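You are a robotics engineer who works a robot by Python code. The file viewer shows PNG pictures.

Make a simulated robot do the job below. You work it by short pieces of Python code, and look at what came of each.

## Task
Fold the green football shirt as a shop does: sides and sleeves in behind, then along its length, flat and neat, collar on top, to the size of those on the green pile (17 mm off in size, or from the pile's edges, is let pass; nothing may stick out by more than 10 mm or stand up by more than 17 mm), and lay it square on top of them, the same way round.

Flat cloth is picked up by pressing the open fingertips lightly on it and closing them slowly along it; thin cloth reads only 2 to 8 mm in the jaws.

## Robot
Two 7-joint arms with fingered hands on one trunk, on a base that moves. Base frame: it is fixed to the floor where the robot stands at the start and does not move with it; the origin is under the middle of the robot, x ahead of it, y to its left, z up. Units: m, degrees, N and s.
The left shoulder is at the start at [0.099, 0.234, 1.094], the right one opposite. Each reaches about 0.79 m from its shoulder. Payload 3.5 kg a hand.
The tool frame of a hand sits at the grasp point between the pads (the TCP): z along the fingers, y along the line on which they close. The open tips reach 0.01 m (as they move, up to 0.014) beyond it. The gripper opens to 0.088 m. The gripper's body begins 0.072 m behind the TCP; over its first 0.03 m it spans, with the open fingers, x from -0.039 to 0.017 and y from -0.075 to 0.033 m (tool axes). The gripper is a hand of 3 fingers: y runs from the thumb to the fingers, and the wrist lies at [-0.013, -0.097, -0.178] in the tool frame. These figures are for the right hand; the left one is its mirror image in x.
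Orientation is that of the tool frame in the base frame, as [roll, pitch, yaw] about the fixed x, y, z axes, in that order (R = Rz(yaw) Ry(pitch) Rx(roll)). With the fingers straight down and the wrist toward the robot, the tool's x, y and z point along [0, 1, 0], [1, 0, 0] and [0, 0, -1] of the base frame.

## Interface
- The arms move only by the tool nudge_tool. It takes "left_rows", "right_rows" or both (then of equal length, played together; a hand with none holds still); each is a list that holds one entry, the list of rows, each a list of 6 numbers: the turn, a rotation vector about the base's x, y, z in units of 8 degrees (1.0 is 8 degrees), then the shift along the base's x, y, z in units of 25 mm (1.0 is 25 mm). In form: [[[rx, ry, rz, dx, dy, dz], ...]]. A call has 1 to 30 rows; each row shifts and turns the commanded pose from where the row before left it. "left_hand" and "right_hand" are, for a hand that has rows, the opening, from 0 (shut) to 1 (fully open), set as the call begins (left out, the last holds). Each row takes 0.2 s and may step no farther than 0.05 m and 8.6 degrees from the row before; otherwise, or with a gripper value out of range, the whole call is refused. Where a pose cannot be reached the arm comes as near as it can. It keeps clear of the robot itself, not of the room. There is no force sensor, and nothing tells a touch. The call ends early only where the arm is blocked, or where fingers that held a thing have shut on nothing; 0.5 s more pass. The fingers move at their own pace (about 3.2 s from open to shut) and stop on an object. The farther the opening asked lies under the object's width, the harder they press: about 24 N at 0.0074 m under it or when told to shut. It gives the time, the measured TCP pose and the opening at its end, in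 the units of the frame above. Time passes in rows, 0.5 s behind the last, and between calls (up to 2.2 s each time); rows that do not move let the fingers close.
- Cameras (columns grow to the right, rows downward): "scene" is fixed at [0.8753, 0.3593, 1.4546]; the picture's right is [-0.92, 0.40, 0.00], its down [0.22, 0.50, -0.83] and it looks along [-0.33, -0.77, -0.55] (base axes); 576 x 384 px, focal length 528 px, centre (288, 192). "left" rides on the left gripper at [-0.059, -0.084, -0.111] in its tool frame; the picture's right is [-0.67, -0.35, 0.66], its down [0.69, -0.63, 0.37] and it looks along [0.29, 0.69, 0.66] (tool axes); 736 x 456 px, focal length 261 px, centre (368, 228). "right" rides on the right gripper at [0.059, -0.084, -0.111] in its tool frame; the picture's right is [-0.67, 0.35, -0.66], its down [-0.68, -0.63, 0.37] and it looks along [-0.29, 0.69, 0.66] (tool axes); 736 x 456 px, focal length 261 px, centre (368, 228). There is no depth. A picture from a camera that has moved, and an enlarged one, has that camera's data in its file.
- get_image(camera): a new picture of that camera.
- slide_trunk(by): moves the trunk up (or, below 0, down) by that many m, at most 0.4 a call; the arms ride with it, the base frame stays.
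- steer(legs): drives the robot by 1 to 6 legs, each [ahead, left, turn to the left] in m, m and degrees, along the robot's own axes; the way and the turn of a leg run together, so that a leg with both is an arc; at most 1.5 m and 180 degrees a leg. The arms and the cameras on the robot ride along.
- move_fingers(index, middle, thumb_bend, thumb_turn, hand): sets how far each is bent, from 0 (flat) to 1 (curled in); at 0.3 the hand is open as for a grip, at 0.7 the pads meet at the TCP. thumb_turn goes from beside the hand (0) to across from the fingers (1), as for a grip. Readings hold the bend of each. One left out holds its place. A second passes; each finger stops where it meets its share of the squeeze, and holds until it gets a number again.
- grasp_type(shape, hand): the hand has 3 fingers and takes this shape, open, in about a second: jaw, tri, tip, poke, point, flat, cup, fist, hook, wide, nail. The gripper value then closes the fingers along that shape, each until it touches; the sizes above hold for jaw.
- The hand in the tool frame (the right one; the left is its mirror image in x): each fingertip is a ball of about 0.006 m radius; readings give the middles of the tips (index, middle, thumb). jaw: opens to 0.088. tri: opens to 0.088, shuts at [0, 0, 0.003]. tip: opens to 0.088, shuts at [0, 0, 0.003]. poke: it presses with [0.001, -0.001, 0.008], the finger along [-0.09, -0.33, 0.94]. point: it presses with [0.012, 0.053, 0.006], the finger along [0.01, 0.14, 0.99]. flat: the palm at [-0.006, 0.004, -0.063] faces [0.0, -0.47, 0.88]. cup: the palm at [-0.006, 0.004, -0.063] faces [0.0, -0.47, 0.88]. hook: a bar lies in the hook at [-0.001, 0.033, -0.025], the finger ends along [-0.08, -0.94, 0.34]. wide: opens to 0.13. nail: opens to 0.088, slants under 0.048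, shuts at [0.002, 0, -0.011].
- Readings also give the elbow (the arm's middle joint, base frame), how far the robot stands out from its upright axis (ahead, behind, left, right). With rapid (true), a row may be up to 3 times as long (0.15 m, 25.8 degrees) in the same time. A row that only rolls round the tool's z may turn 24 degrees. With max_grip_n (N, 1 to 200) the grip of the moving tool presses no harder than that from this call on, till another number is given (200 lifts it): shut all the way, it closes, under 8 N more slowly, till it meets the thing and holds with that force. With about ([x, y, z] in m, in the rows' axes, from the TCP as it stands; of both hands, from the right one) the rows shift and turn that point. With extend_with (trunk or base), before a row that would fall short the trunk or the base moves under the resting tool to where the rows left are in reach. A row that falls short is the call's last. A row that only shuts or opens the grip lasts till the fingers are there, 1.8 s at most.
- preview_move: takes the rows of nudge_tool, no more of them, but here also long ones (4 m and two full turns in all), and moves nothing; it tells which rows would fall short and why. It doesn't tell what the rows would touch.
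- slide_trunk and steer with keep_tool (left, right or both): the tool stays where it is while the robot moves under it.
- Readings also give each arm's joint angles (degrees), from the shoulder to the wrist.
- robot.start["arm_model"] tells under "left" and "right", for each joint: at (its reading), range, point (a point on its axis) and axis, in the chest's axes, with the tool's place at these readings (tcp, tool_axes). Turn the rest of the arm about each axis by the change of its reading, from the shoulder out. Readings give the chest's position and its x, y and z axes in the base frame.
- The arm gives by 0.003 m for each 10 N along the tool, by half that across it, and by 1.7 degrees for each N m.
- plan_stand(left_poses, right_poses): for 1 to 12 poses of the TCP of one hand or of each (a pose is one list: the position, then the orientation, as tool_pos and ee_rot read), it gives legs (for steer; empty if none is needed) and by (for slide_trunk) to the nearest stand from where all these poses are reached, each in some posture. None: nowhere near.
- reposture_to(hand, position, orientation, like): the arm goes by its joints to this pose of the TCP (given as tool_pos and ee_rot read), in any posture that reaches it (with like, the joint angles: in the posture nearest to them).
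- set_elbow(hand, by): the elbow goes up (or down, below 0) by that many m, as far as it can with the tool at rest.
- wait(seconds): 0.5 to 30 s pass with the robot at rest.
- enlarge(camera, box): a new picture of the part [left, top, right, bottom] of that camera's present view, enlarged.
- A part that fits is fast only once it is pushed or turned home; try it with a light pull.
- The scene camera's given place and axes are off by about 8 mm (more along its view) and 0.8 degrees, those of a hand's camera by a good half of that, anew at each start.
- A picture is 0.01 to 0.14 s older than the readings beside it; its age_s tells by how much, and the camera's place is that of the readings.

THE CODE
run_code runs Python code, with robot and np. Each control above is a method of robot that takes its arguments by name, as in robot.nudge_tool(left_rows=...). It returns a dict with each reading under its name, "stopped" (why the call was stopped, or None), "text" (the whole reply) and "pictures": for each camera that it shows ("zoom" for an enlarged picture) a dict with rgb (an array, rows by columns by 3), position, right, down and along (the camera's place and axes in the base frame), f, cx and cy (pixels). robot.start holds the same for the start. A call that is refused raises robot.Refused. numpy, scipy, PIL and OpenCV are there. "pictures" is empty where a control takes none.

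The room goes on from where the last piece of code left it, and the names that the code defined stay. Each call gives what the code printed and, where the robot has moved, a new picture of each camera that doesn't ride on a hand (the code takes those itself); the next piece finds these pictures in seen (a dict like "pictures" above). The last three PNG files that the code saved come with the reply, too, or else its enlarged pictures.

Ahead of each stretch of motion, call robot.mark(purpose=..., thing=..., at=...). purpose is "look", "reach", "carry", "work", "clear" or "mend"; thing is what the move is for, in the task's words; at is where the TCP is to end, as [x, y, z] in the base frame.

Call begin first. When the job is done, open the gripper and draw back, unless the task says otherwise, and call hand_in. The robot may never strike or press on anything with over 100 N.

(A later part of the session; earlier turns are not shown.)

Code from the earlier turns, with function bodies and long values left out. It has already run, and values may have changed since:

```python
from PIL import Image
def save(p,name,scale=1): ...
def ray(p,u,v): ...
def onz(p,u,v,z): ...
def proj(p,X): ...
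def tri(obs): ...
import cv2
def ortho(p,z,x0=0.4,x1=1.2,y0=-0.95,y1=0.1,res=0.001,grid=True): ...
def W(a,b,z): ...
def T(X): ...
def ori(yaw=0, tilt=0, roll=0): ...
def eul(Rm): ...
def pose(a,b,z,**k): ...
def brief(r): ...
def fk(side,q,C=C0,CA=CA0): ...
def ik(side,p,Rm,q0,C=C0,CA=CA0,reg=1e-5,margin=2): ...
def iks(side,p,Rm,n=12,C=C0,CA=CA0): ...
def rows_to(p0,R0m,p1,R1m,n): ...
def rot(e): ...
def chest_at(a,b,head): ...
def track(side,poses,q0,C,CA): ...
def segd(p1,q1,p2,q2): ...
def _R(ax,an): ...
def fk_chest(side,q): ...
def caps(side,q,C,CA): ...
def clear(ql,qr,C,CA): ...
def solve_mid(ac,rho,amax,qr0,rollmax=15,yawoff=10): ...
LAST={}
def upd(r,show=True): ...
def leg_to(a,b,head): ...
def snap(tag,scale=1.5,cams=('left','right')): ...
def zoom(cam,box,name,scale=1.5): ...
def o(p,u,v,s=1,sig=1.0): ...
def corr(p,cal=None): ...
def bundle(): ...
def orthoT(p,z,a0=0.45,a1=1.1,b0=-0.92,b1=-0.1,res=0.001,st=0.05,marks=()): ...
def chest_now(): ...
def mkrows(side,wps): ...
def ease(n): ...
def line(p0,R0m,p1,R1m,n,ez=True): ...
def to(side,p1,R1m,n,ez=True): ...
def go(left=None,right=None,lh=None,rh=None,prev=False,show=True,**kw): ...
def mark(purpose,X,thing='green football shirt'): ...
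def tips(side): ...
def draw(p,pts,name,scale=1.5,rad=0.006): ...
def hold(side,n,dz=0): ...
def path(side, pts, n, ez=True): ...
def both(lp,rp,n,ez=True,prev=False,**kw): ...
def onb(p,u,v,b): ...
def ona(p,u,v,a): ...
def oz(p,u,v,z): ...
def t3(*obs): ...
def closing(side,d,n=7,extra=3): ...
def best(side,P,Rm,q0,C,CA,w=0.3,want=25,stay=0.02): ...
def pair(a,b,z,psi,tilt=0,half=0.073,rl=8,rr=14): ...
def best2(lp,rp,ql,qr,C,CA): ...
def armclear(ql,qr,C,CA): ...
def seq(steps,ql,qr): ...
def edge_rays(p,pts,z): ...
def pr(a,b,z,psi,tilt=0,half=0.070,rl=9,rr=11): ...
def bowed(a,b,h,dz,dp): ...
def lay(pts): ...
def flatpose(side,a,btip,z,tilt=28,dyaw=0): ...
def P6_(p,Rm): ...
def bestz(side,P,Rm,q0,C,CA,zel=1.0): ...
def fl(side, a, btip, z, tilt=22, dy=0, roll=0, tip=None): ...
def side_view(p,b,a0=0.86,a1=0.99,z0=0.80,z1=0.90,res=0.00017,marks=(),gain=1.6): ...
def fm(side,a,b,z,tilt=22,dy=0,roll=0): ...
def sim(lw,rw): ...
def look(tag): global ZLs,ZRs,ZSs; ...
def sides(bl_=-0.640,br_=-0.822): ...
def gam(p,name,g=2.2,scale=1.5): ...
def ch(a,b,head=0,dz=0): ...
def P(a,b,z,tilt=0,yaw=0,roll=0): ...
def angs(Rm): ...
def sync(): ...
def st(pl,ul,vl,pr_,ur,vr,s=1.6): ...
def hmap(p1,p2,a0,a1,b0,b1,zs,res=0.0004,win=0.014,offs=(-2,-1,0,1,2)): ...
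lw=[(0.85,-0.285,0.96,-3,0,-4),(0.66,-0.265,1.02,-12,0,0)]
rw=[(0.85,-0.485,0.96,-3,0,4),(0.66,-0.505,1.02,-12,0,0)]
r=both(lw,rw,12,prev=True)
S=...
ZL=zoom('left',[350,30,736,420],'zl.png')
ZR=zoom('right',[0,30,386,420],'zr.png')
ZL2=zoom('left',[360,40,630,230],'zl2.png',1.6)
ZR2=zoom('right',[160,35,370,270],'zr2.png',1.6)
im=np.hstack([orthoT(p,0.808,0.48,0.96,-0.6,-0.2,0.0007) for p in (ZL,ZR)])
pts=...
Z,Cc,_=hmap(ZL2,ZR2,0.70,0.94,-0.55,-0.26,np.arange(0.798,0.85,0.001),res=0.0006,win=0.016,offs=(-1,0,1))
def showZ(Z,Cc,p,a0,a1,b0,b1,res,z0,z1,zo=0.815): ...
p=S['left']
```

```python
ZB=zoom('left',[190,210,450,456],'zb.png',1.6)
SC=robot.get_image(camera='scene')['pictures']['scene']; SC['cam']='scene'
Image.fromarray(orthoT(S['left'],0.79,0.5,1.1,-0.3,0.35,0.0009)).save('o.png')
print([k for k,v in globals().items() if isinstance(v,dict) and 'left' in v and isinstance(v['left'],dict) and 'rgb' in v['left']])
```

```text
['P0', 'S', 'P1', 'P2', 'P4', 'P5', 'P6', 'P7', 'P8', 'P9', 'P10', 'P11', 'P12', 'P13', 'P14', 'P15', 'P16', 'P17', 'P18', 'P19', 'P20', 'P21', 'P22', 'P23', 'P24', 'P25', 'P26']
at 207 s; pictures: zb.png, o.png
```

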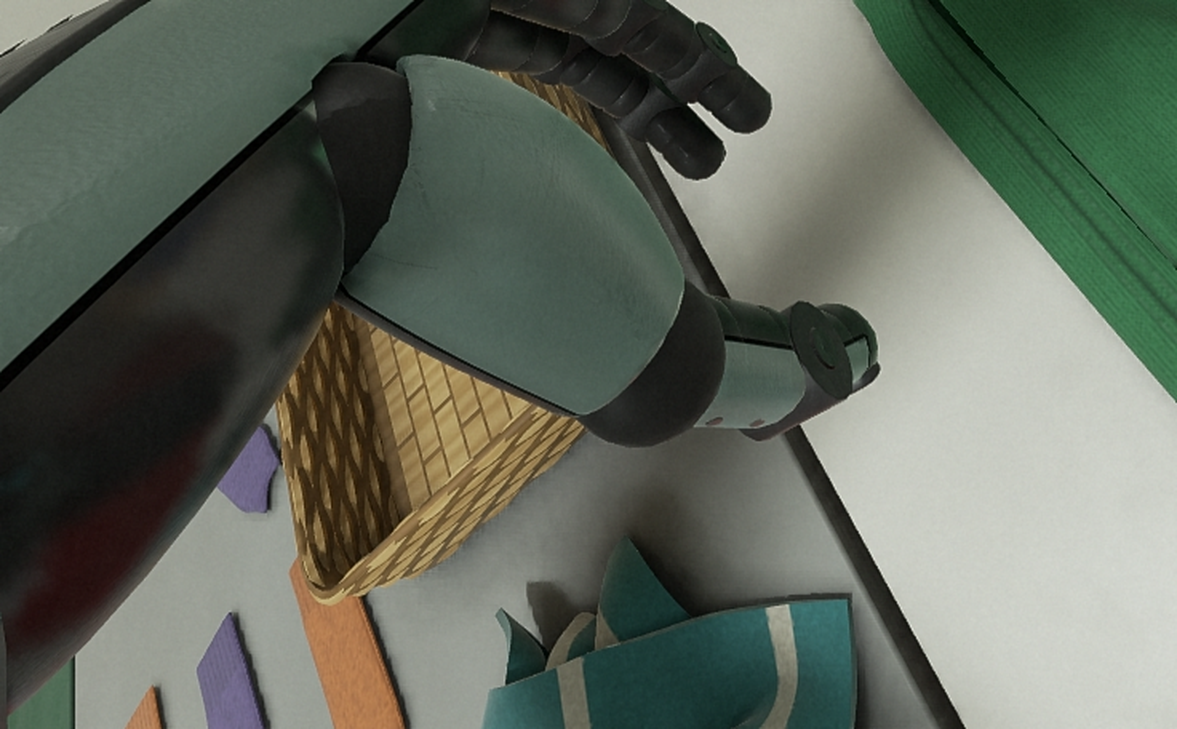

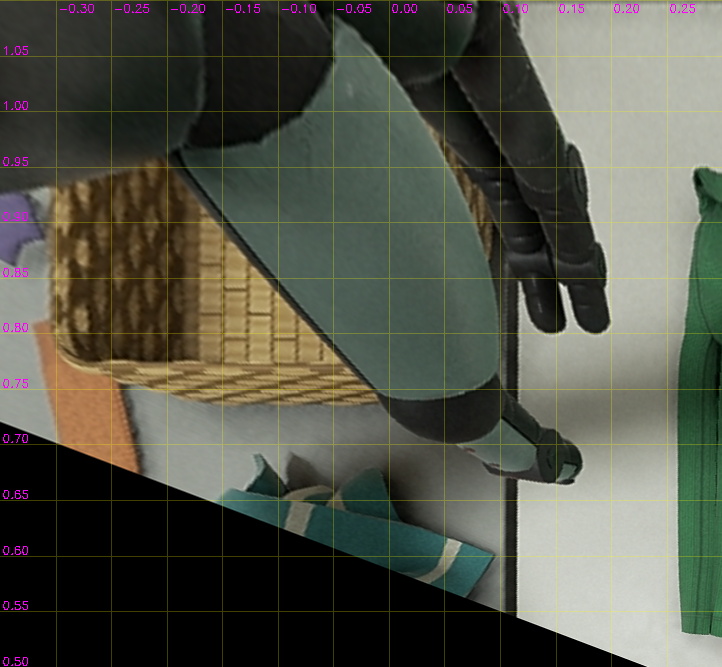

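```python
pl=(0.824,-0.358); prr=(0.758,-0.518)
lw=[(0.78,-0.33,0.91,0,0,-6),(pl[0],pl[1],0.848,3,0,-8)]; rw=[(0.73,-0.515,0.91,0,0,6),(prr[0],prr[1],0.845,3,0,8)]
sim(lw,rw)
mark('mend',W(*prr,0.811))
both(lw,rw,11,lh=0.45,rh=0.5)
for s in ['left','right']: print(s,[np.round(T(t),4) for t in tips(s)],LAST[s+'_elbow'])
S=snap('sl',1.5)
```

```text
left 0.0 [92, 45, -69, 97, 80, -90, 105] elbow [ 0.567 -0.036  1.082]
   left 0.0 [88, 35, -72, 83, 67, -77, 99] elbow [ 0.574 -0.073  1.041]
   right 0.0 [81, 63, -62, 117, 81, -90, 103] elbow [ 0.511 -0.806  1.076]
   right 0.0 [73, 59, -63, 110, 65, -78, 99] elbow [ 0.507 -0.803  1.033]
t 210.4 stopped None base [0.2227, -0.3474, 6.7]
  left tcp(abz) [ 0.8222 -0.3579  0.8498] [176.7, 7.8, 95.8] w 0.039 q [83.1, 34.4, -65.6, 84.6, 64.3, -81.4, 97.7]
     tips [[-0.0055, 0.0261, 0.0041], [0.0092, 0.0259, 0.0031], [0.0004, -0.0259, 0.0024]] bend [0.51, 0.52, 0.53, 1.0]
  right tcp(abz) [ 0.7555 -0.5176  0.8471] [177.0, -7.8, 96.9] w 0.0426 q [69.2, 57.7, -58.4, 111.2, 65.0, -82.1, 97.7]
     tips [[0.0058, 0.0269, 0.0032], [-0.0106, 0.0282, 0.0032], [0.0005, -0.0292, 0.0028]] bend [0.5, 0.5, 0.5, 1.0]
   left measured - commanded (mm) [-1.8  0.1  1.8] deg [ 0.2 -0.2 -0.2]
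   right measured - commanded (mm) [-2.5  0.4  2.1] deg [-0.2  0.  -0. ]
left [array([ 0.8484, -0.364 ,  0.848 ]), array([ 0.8483, -0.3493,  0.847 ]), array([ 0.7965, -0.3577,  0.8459])] [0.573, -0.007, 1.022]
right [array([ 0.7824, -0.5115,  0.8461]), array([ 0.7839, -0.5277,  0.844 ]), array([ 0.7264, -0.5168,  0.8429])] [0.59, -0.74, 1.017]
at 210 s; pictures: scene, left_sl.png, right_sl.png
```

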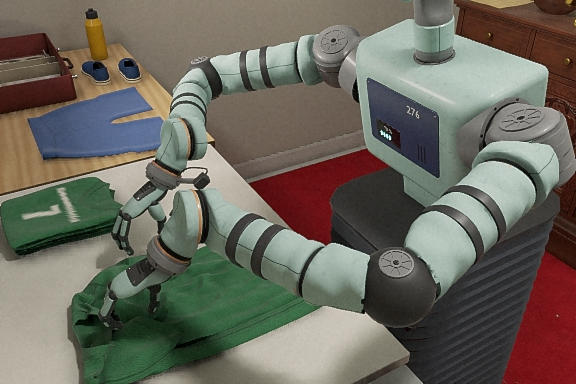

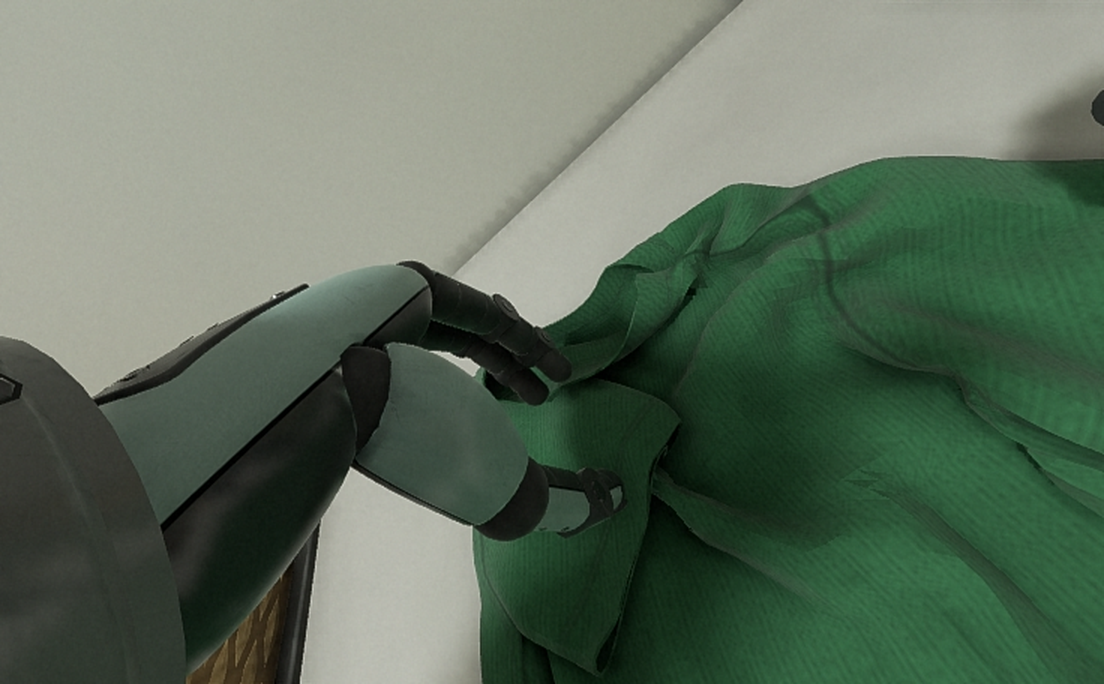

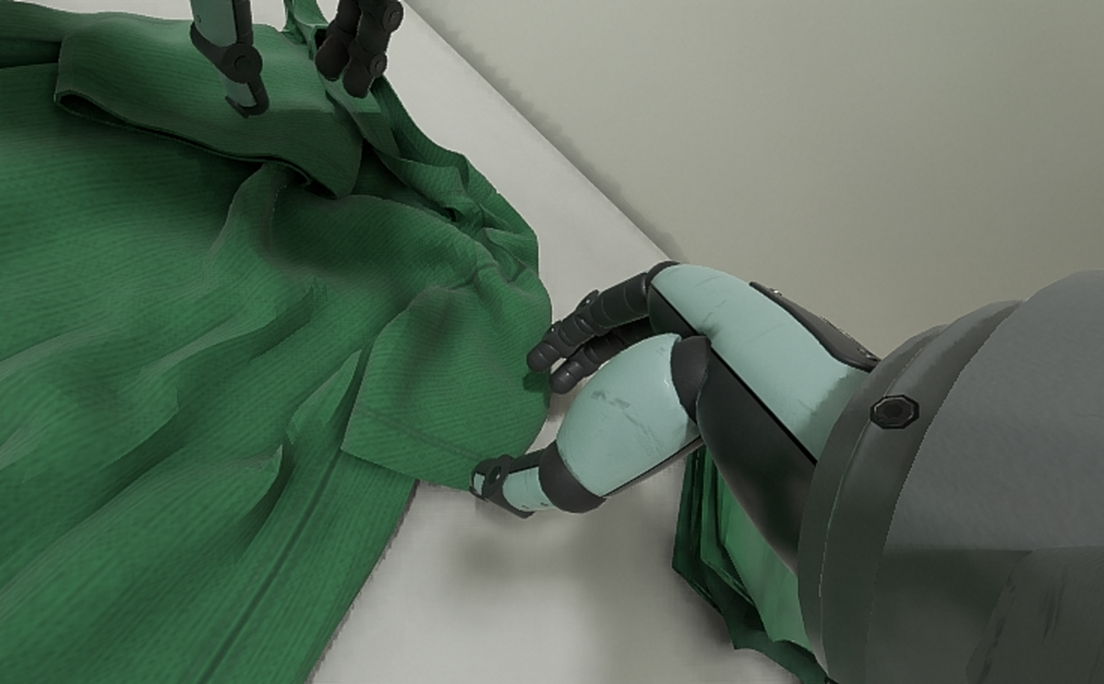

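```python
upd(robot.wait(seconds=0.5),False); sync()
pl=(0.821,-0.352); prr=(0.765,-0.520)
both([(pl[0],pl[1],0.8205,3,0,-8)],[(prr[0],prr[1],0.8105,3,0,8)],5,show=False)
for s in ['left','right']: print(s,[np.round(T(t),4) for t in tips(s)])
go(left=hold('left',10),right=hold('right',10),lh=0,rh=0,show=False)
mark('mend',W(0.785,-0.55,0.85))
both([(0.821,-0.350,0.845,3,0,-8),(0.822,-0.325,0.885,0,-8,-4)],[(0.766,-0.521,0.83,3,0,8),(0.785,-0.55,0.85,0,12,6)],7)
S=snap('sl2',1.5)
```

```text
{'left': array([ 3.3, -0.3, -7.8]), 'right': array([ 3. , -0. ,  7.8])} {'left': array([ 0.8222, -0.3578,  0.8498]), 'right': array([ 0.7555, -0.5175,  0.8472])}
left [array([ 0.8467, -0.3584,  0.8183]), array([ 0.8465, -0.3437,  0.8172]), array([ 0.7947, -0.3527,  0.8164])]
right [array([ 0.7923, -0.5136,  0.8103]), array([ 0.7937, -0.5298,  0.808 ]), array([ 0.7363, -0.5189,  0.8069])]
t 219.1 stopped None base [0.2227, -0.3474, 6.7]
  left tcp(abz) [ 0.8217 -0.3254  0.8848] [179.9, 4.1, 89.0] w 0.0 q [86.4, 40.6, -63.9, 86.3, 75.7, -82.4, 84.5]
     tips [[-0.0065, 0.0016, 0.0036], [0.0079, -0.0009, 0.0021], [0.0022, -0.0028, 0.0027]] bend [0.7, 0.72, 0.7, 1.0]
  right tcp(abz) [ 0.7853 -0.5501  0.8489] [179.8, -6.1, 108.4] w 0.0 q [70.3, 60.7, -56.7, 100.8, 75.5, -69.6, 68.7]
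     tips [[0.005, 0.0034, 0.0041], [-0.0087, 0.0039, 0.0036], [0.0, -0.0086, 0.004]] bend [0.69, 0.71, 0.7, 1.0]
   left measured - commanded (mm) [-0.3 -0.4 -0.2] deg [-0.1 -0.1  0.5]
   right measured - commanded (mm) [ 0.3 -0.1 -1.1] deg [ 0.2 -0.2 -0.1]
at 219 s; pictures: scene, left_sl2.png, right_sl2.png
```

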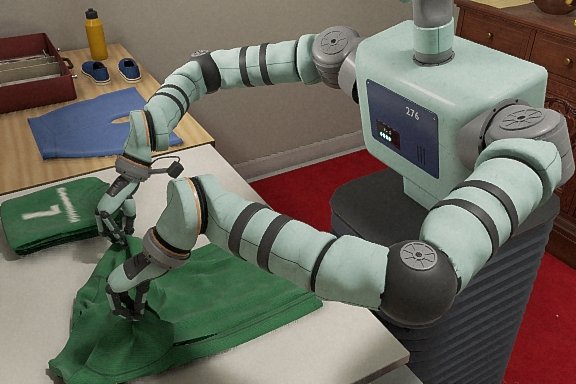

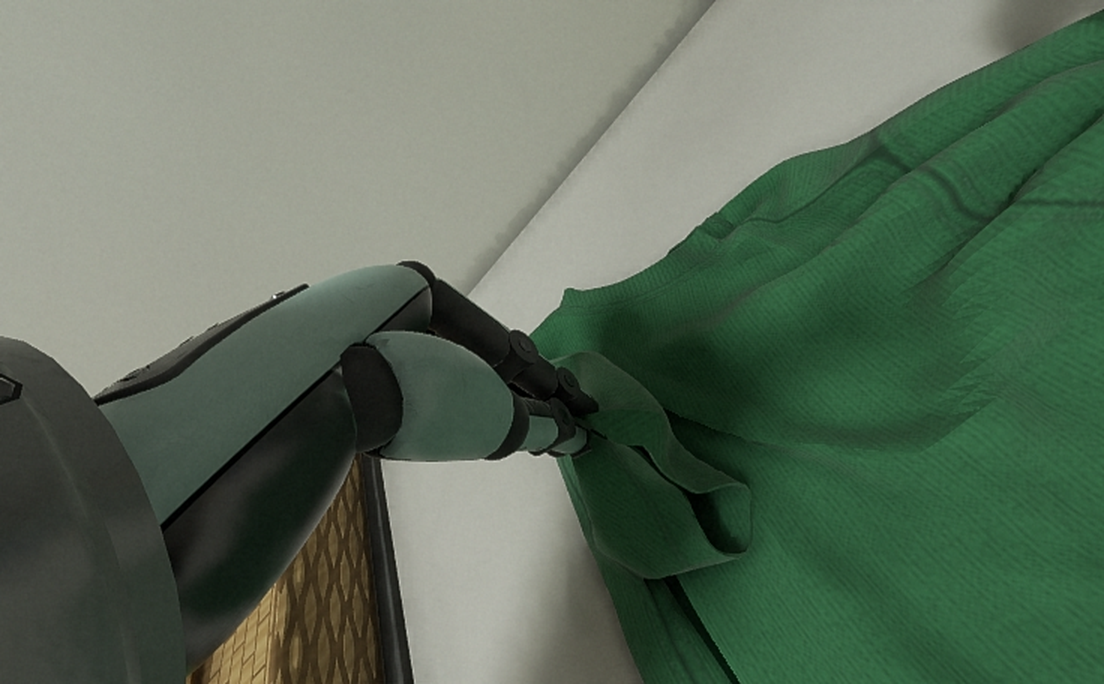

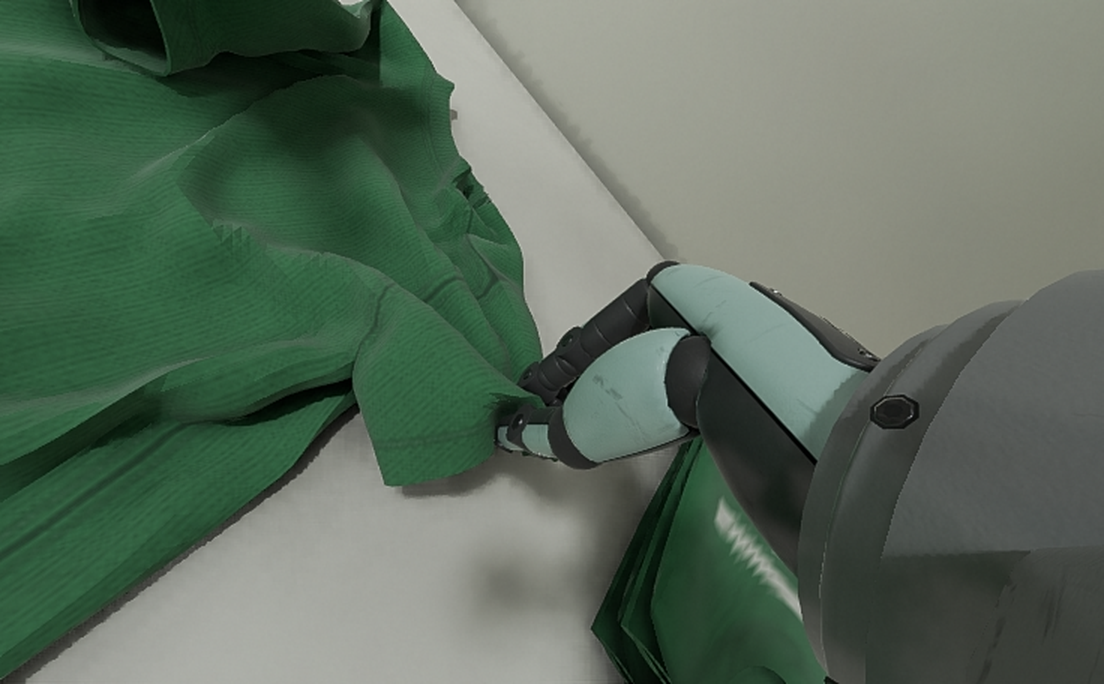

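```python
lw=[(0.83,-0.26,0.90,0,-18,-4),(0.845,-0.175,0.865,5,-30,-8)]; rw=[(0.81,-0.575,0.855,0,22,6),(0.835,-0.595,0.85,5,30,8)]
sim(lw,rw)
mark('mend',W(*lw[-1][:3]))
both(lw,rw,10)
S=snap('sl3',1.5)
ZS=zoom('scene',[0,170,360,384],'zs_ov.png',1.8)
```

```text
left 0.0 [83, 50, -58, 86, 84, -75, 60] elbow [0.549 0.001 1.051]
   left 0.0 [69, 55, -46, 78, 96, -62, 20] elbow [0.512 0.044 1.011]
   right 0.0 [70, 60, -53, 90, 88, -65, 42] elbow [ 0.5   -0.81   1.027]
   right 0.0 [66, 58, -46, 80, 98, -59, 17] elbow [ 0.498 -0.807  1.008]
t 221.5 stopped None base [0.2227, -0.3474, 6.7]
  left tcp(abz) [ 0.8445 -0.1744  0.8648] [174.7, 8.1, 66.2] w 0.0 q [69.7, 56.9, -49.0, 79.5, 96.8, -59.1, 20.6]
     tips [[-0.0065, 0.0016, 0.0036], [0.0079, -0.0009, 0.0021], [0.0022, -0.0028, 0.0027]] bend [0.7, 0.72, 0.7, 1.0]
  right tcp(abz) [ 0.8348 -0.5946  0.8491] [174.6, -8.3, 127.3] w 0.0 q [66.9, 59.0, -49.0, 80.5, 98.5, -56.5, 16.5]
     tips [[0.005, 0.0034, 0.0041], [-0.0087, 0.0039, 0.0036], [-0.0001, -0.0092, 0.0032]] bend [0.69, 0.71, 0.7, 1.0]
   left measured - commanded (mm) [-0.5  0.6 -0.2] deg [-0.2 -0.2  0.4]
   right measured - commanded (mm) [-0.2  0.4 -0.9] deg [ 0.5 -0.1  0. ]
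at 222 s; pictures: scene, left_sl3.png, right_sl3.png, zs_ov.png
```

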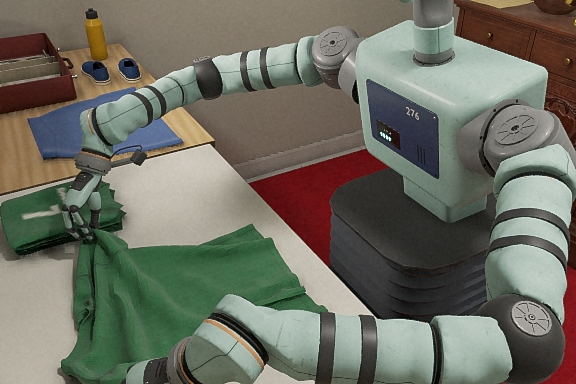

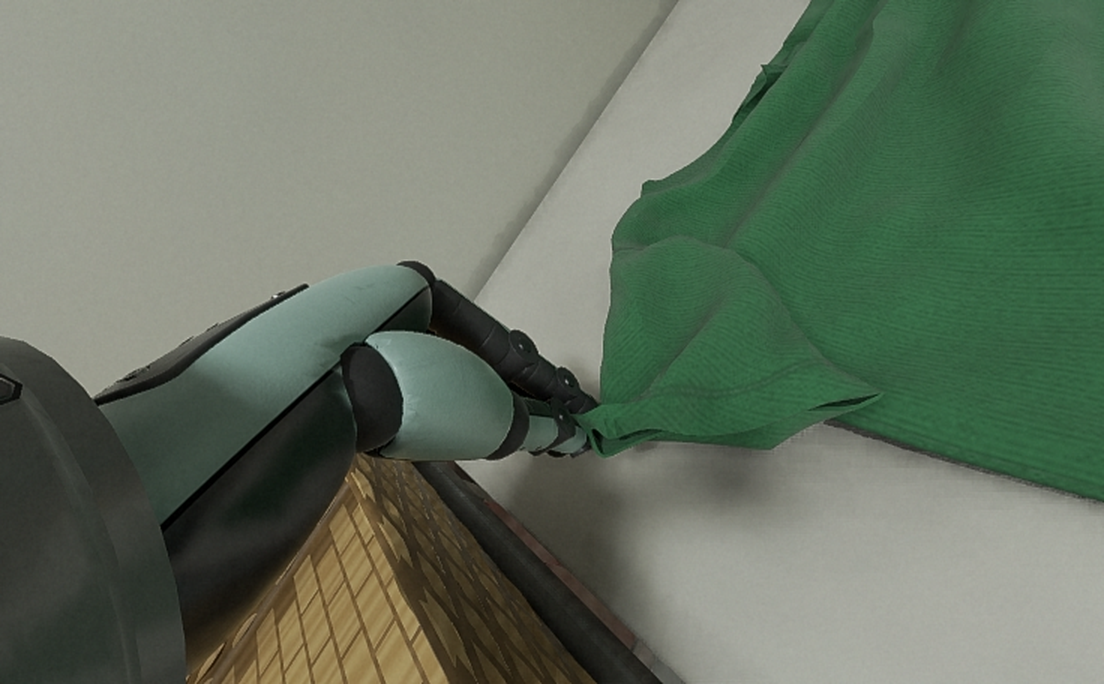

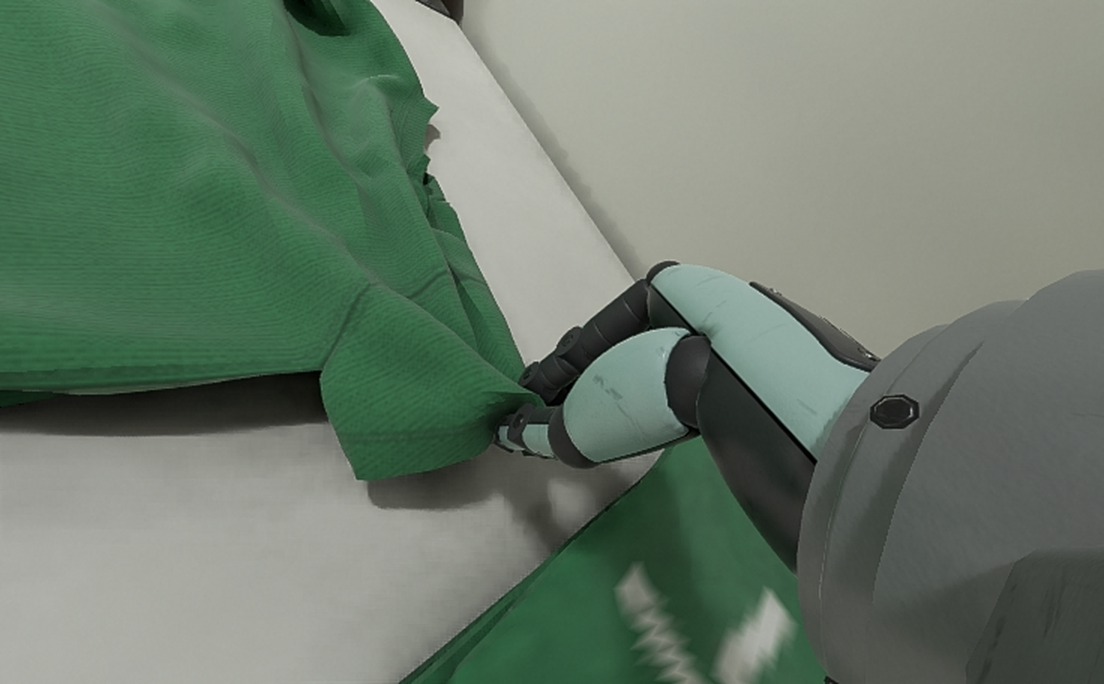

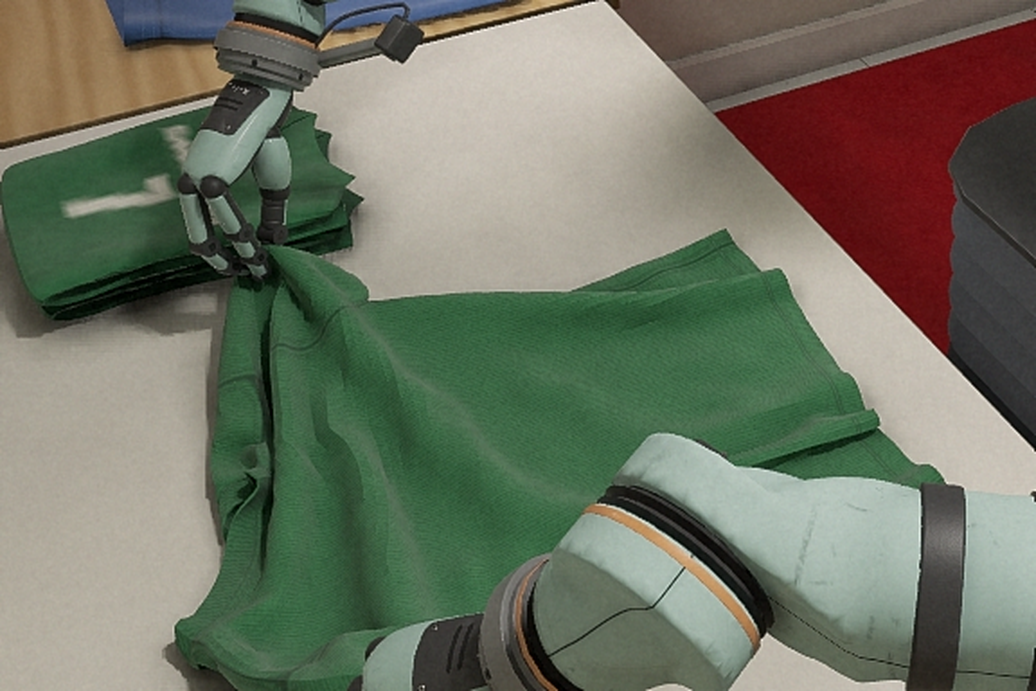

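```python
lw=[(0.85,-0.160,0.85,10,-35,-10),(0.852,-0.150,0.822,14,-38,-14)]; rw=[(0.845,-0.603,0.84,6,32,8),(0.852,-0.608,0.820,8,32,8)]
both(lw,rw,6)
S=snap('sl4',1.5)
ZS=zoom('scene',[0,170,360,384],'zs_ov.png',1.8)
```

```text
t 224.0 stopped None base [0.2227, -0.3474, 6.7]
  left tcp(abz) [ 0.8514 -0.1496  0.822 ] [165.8, 13.5, 55.2] w 0.0 q [60.3, 51.1, -37.6, 65.7, 115.7, -57.5, -14.6]
     tips [[-0.0065, 0.0016, 0.0036], [0.0073, -0.0015, 0.0027], [0.0022, -0.0028, 0.0027]] bend [0.7, 0.72, 0.7, 1.0]
  right tcp(abz) [ 0.8523 -0.6083  0.8199] [171.9, -8.1, 129.7] w 0.0 q [63.9, 54.9, -46.1, 71.9, 102.0, -53.1, 2.3]
     tips [[0.005, 0.0034, 0.0041], [-0.0087, 0.0039, 0.0036], [-0.0001, -0.0092, 0.0032]] bend [0.69, 0.71, 0.7, 1.0]
   left measured - commanded (mm) [-0.6  0.4 -0. ] deg [0.2 0.1 0.1]
   right measured - commanded (mm) [ 0.3 -0.3 -0.1] deg [0.2 0.1 0.1]
at 224 s; pictures: scene, left_sl4.png, right_sl4.png, zs_ov.png
```

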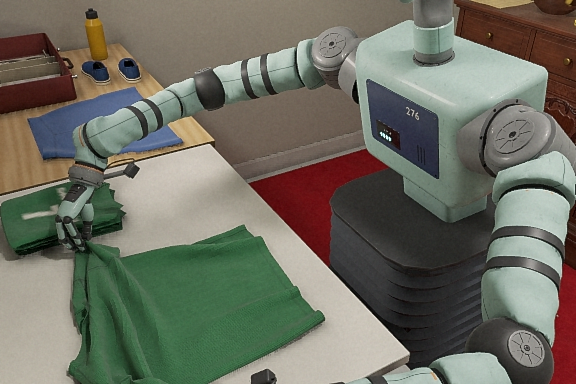

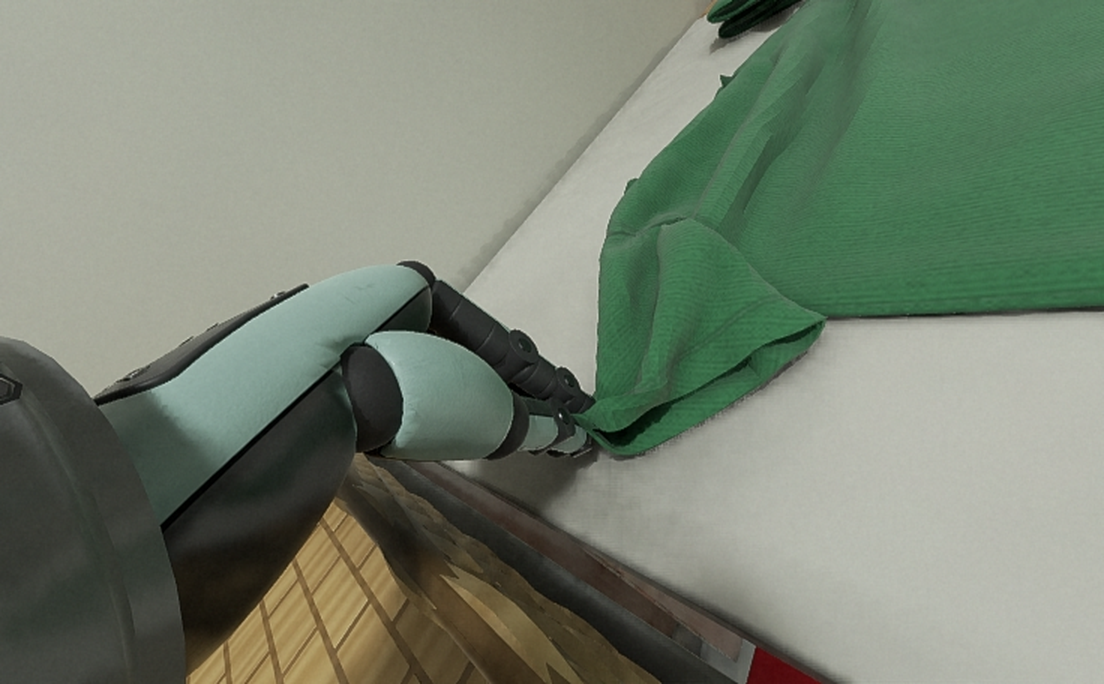

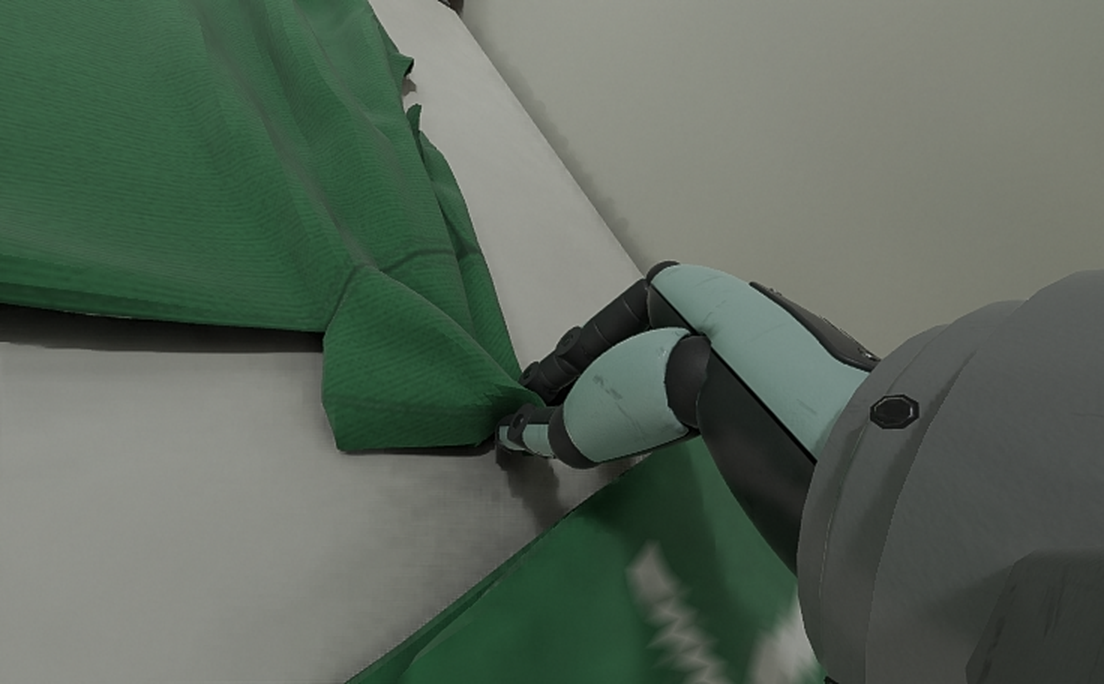

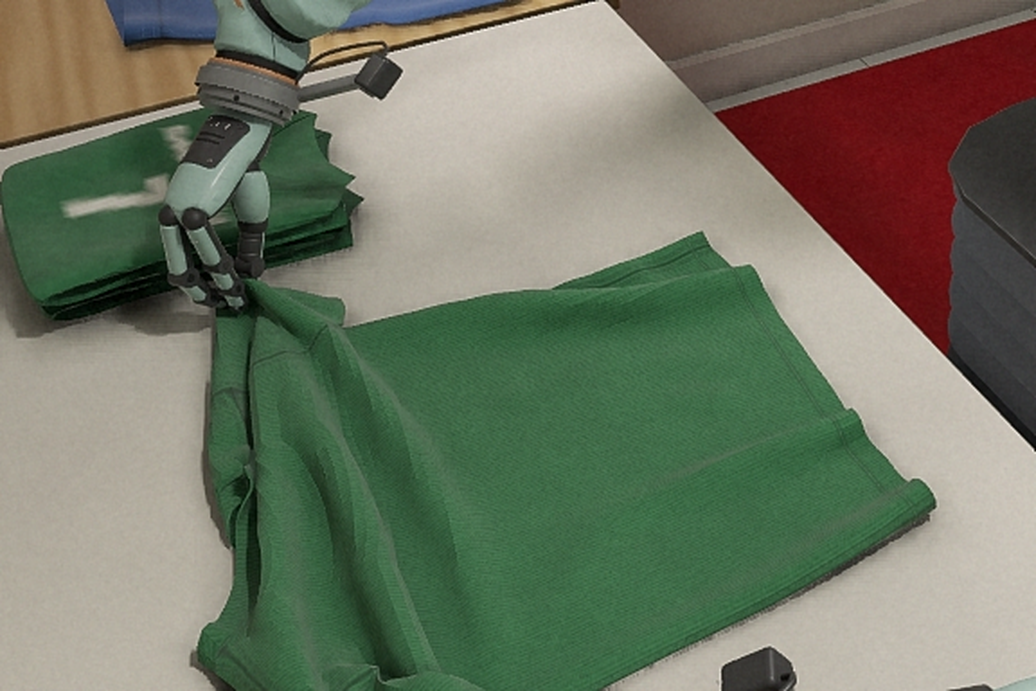

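```python
mark('clear',W(0.852,-0.608,0.87))
both([(0.852,-0.150,0.828,14,-38,-14)],[(0.852,-0.608,0.826,8,32,8)],5,lh=0.38,rh=0.38,show=False)
mark('mend',W(0.80,-0.50,0.96))
both([(0.85,-0.152,0.87,10,-34,-12),(0.825,-0.20,0.94,0,-15,-5),(0.78,-0.255,0.97,-10,0,0)],[(0.85,-0.605,0.87,6,30,8),(0.825,-0.56,0.94,0,14,4),(0.78,-0.505,0.97,-10,0,0)],11)
S=snap('ov2',1.5)
ZS=zoom('scene',[0,170,360,384],'zs_ov.png',1.8)
```

```text
t 228.9 stopped None base [0.2226, -0.3474, 6.7]
  left tcp(abz) [ 0.7797 -0.2547  0.9698] [-170.2, -0.2, 96.8] w 0.0336 q [99.0, 53.7, -68.6, 93.1, 103.0, -98.8, 92.6]
     tips [[-0.0055, 0.0224, 0.0036], [0.0084, 0.0227, 0.0034], [0.0, -0.0229, 0.0022]] bend [0.55, 0.55, 0.54, 1.0]
  right tcp(abz) [ 0.7806 -0.5059  0.9701] [-170.2, 0.1, 96.6] w 0.0333 q [97.9, 54.8, -67.4, 93.3, 102.8, -98.5, 90.7]
     tips [[0.0048, 0.0236, 0.0033], [-0.0092, 0.0231, 0.0029], [-0.0004, -0.0242, 0.0015]] bend [0.54, 0.55, 0.55, 1.0]
   left measured - commanded (mm) [-0.3  0.3 -0.2] deg [ 0.2 -0.2  0.3]
   right measured - commanded (mm) [ 0.6 -0.9  0.1] deg [-0.1 -0.2  0.1]
at 229 s; pictures: scene, left_ov2.png, right_ov2.png, zs_ov.png
```

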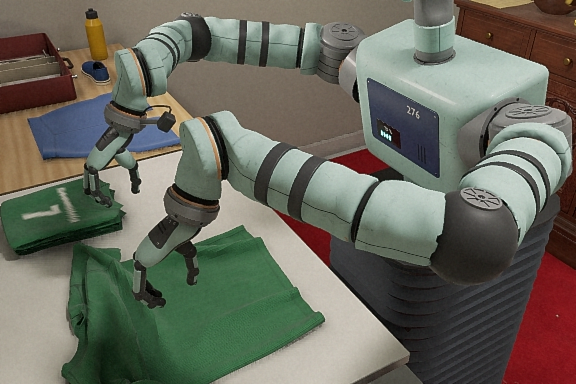

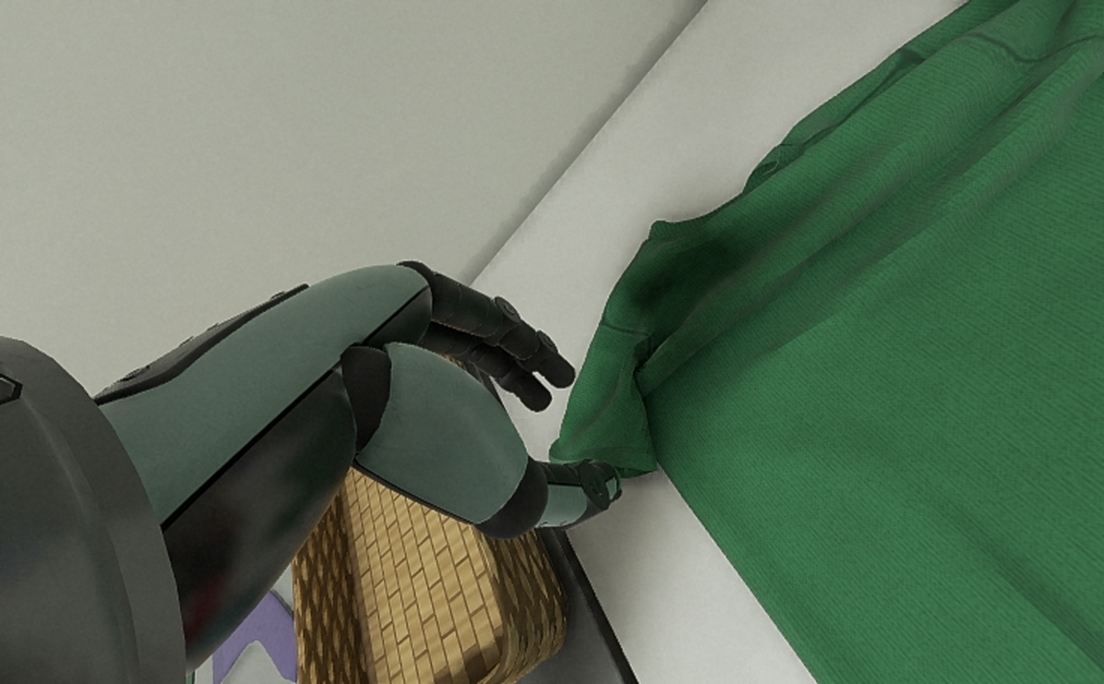

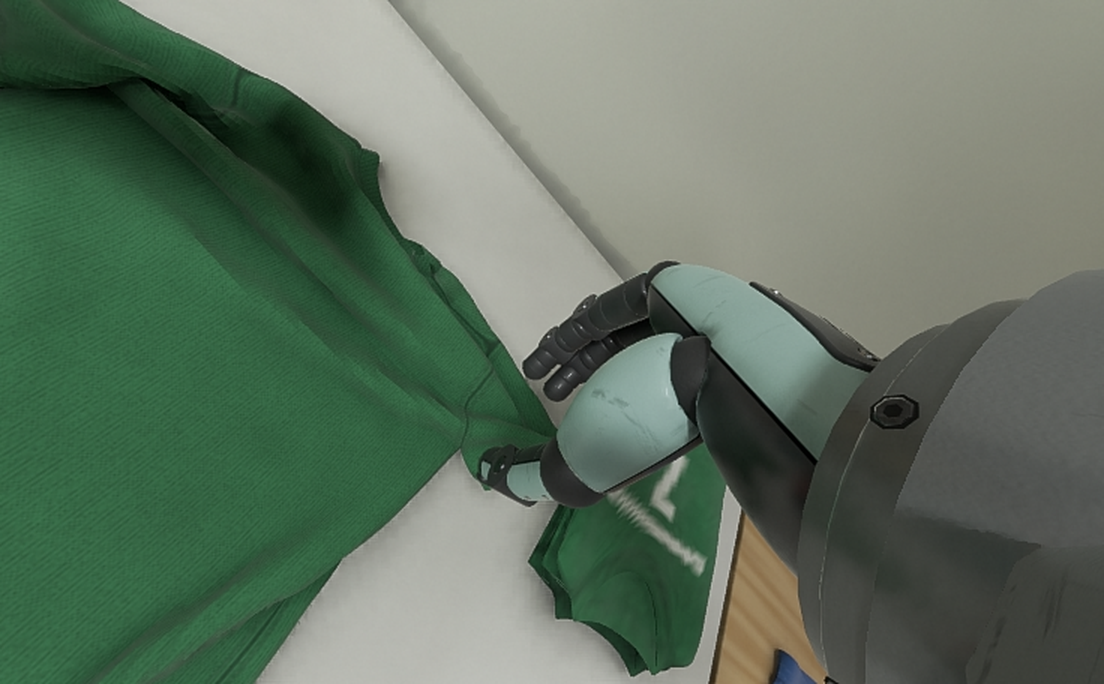

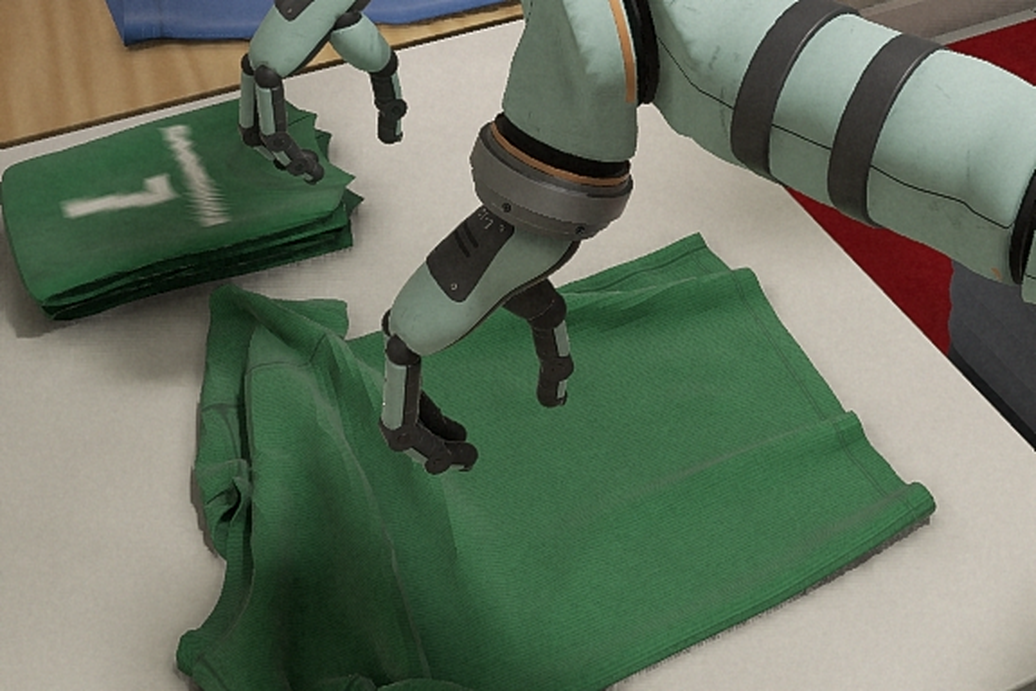

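```python
im=np.hstack([orthoT(p,0.808,0.5,1.0,-0.66,-0.10,0.0008) for p in (S['left'],S['right'])])
Image.fromarray(im).save('o.png')
ZL2=zoom('left',[420,0,680,170],'zl2.png',1.6); ZR2=zoom('right',[215,80,385,300],'zr2.png',1.6)
ZS2=zoom('scene',[50,270,130,384],'zs2.png',1.8)
Image.fromarray(im).save('o.png')
```

```text
at 229 s; pictures: zr2.png, zs2.png, o.png
```

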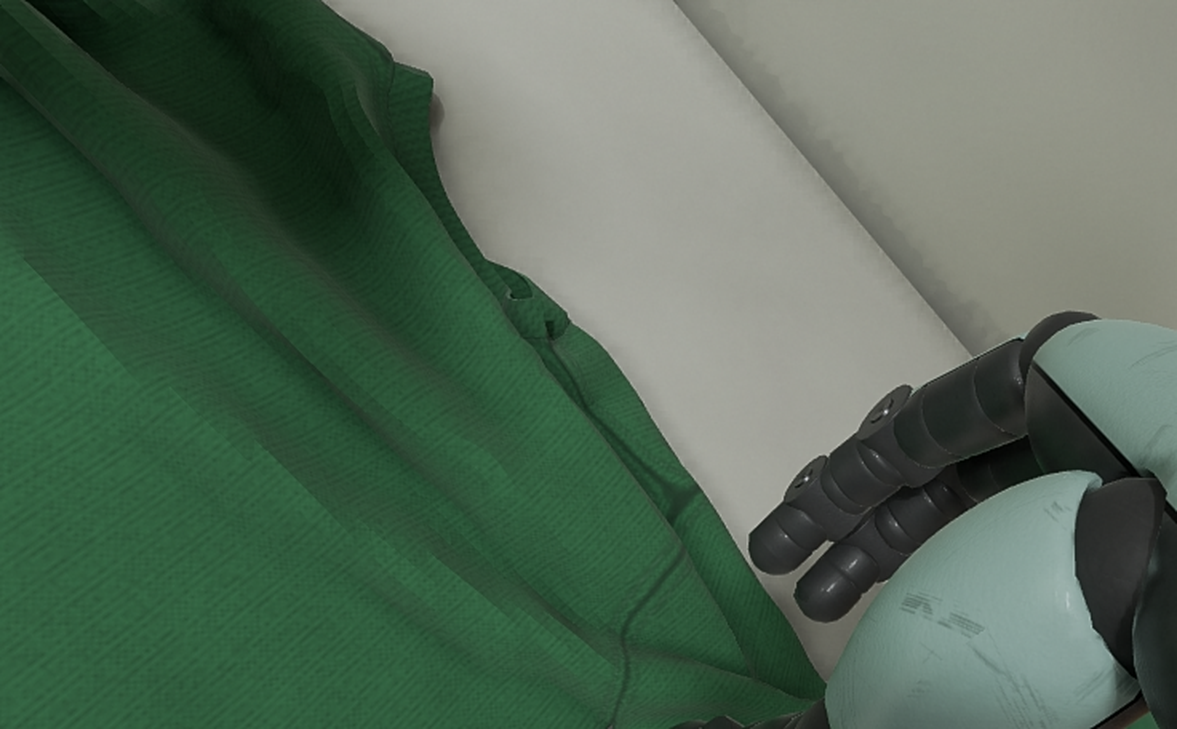

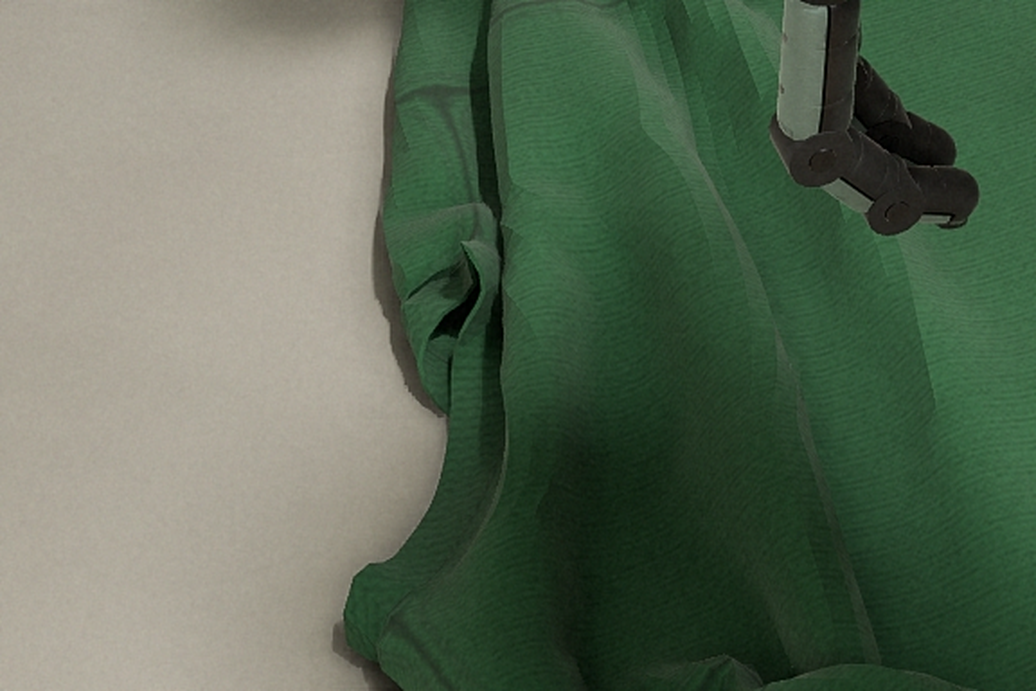

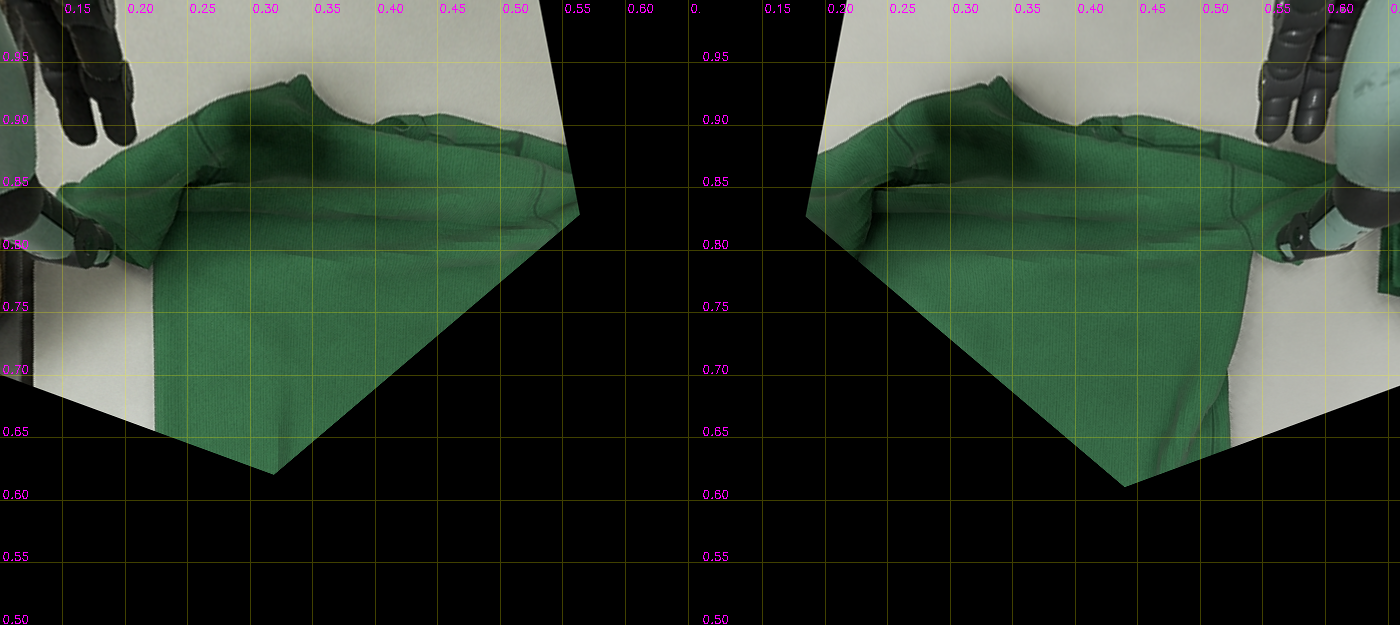

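```python
print('hem corners',np.round(oz(ZS,700/1.8,233/1.8,0.802),3),np.round(oz(ZS,752/1.8,270/1.8,0.808),3),np.round(oz(ZS,935/1.8,508/1.8,0.803),3))
lw=[(0.70,-0.235,0.95,-3,-35,0),(0.585,-0.225,0.88,5,-80,0),(0.58,-0.235,0.81,0,-90,0),(0.51,-0.22,0.82,15,-90,0)]
rw=[(0.70,-0.515,0.95,-3,35,0),(0.585,-0.525,0.88,5,80,0),(0.58,-0.515,0.81,0,90,0),(0.51,-0.53,0.82,15,90,0)]
sim(lw,rw)
both(lw,rw,30,prev=True)
```

```text
hem corners [ 0.55  -0.539  0.802] [ 0.541 -0.476  0.808] [ 0.549 -0.238  0.803]
   left 0.0 [83, 69, -56, 117, 99, -80, 57] elbow [0.497 0.075 1.099]
   left 0.0 [51, 75, -38, 129, 114, -64, -5] elbow [0.419 0.126 1.032]
   left 0.0 [50, 66, -46, 123, 109, -69, -13] elbow [0.437 0.104 0.99 ]
   left 0.0 [24, 75, -30, 134, 117, -54, -34] elbow [0.346 0.145 0.99 ]
   right 0.0 [82, 68, -55, 116, 99, -80, 57] elbow [ 0.495 -0.823  1.097]
   right 0.0 [50, 74, -37, 129, 114, -65, -5] elbow [ 0.416 -0.874  1.028]
   right 0.0 [49, 65, -45, 123, 109, -71, -13] elbow [ 0.434 -0.851  0.986]
   right 0.0 [23, 73, -28, 134, 117, -57, -33] elbow [ 0.341 -0.891  0.984]
every row is in reach
left fingertips at the last pose, as now bent (base frame): [[0.529, -0.184, 0.823], [0.543, -0.183, 0.823], [0.529, -0.139, 0.812]]
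right fingertips at the last pose, as now bent (base frame): [[0.559, -0.447, 0.823], [0.573, -0.445, 0.823], [0.569, -0.491, 0.811]]
at 229 s; pictures: scene
```

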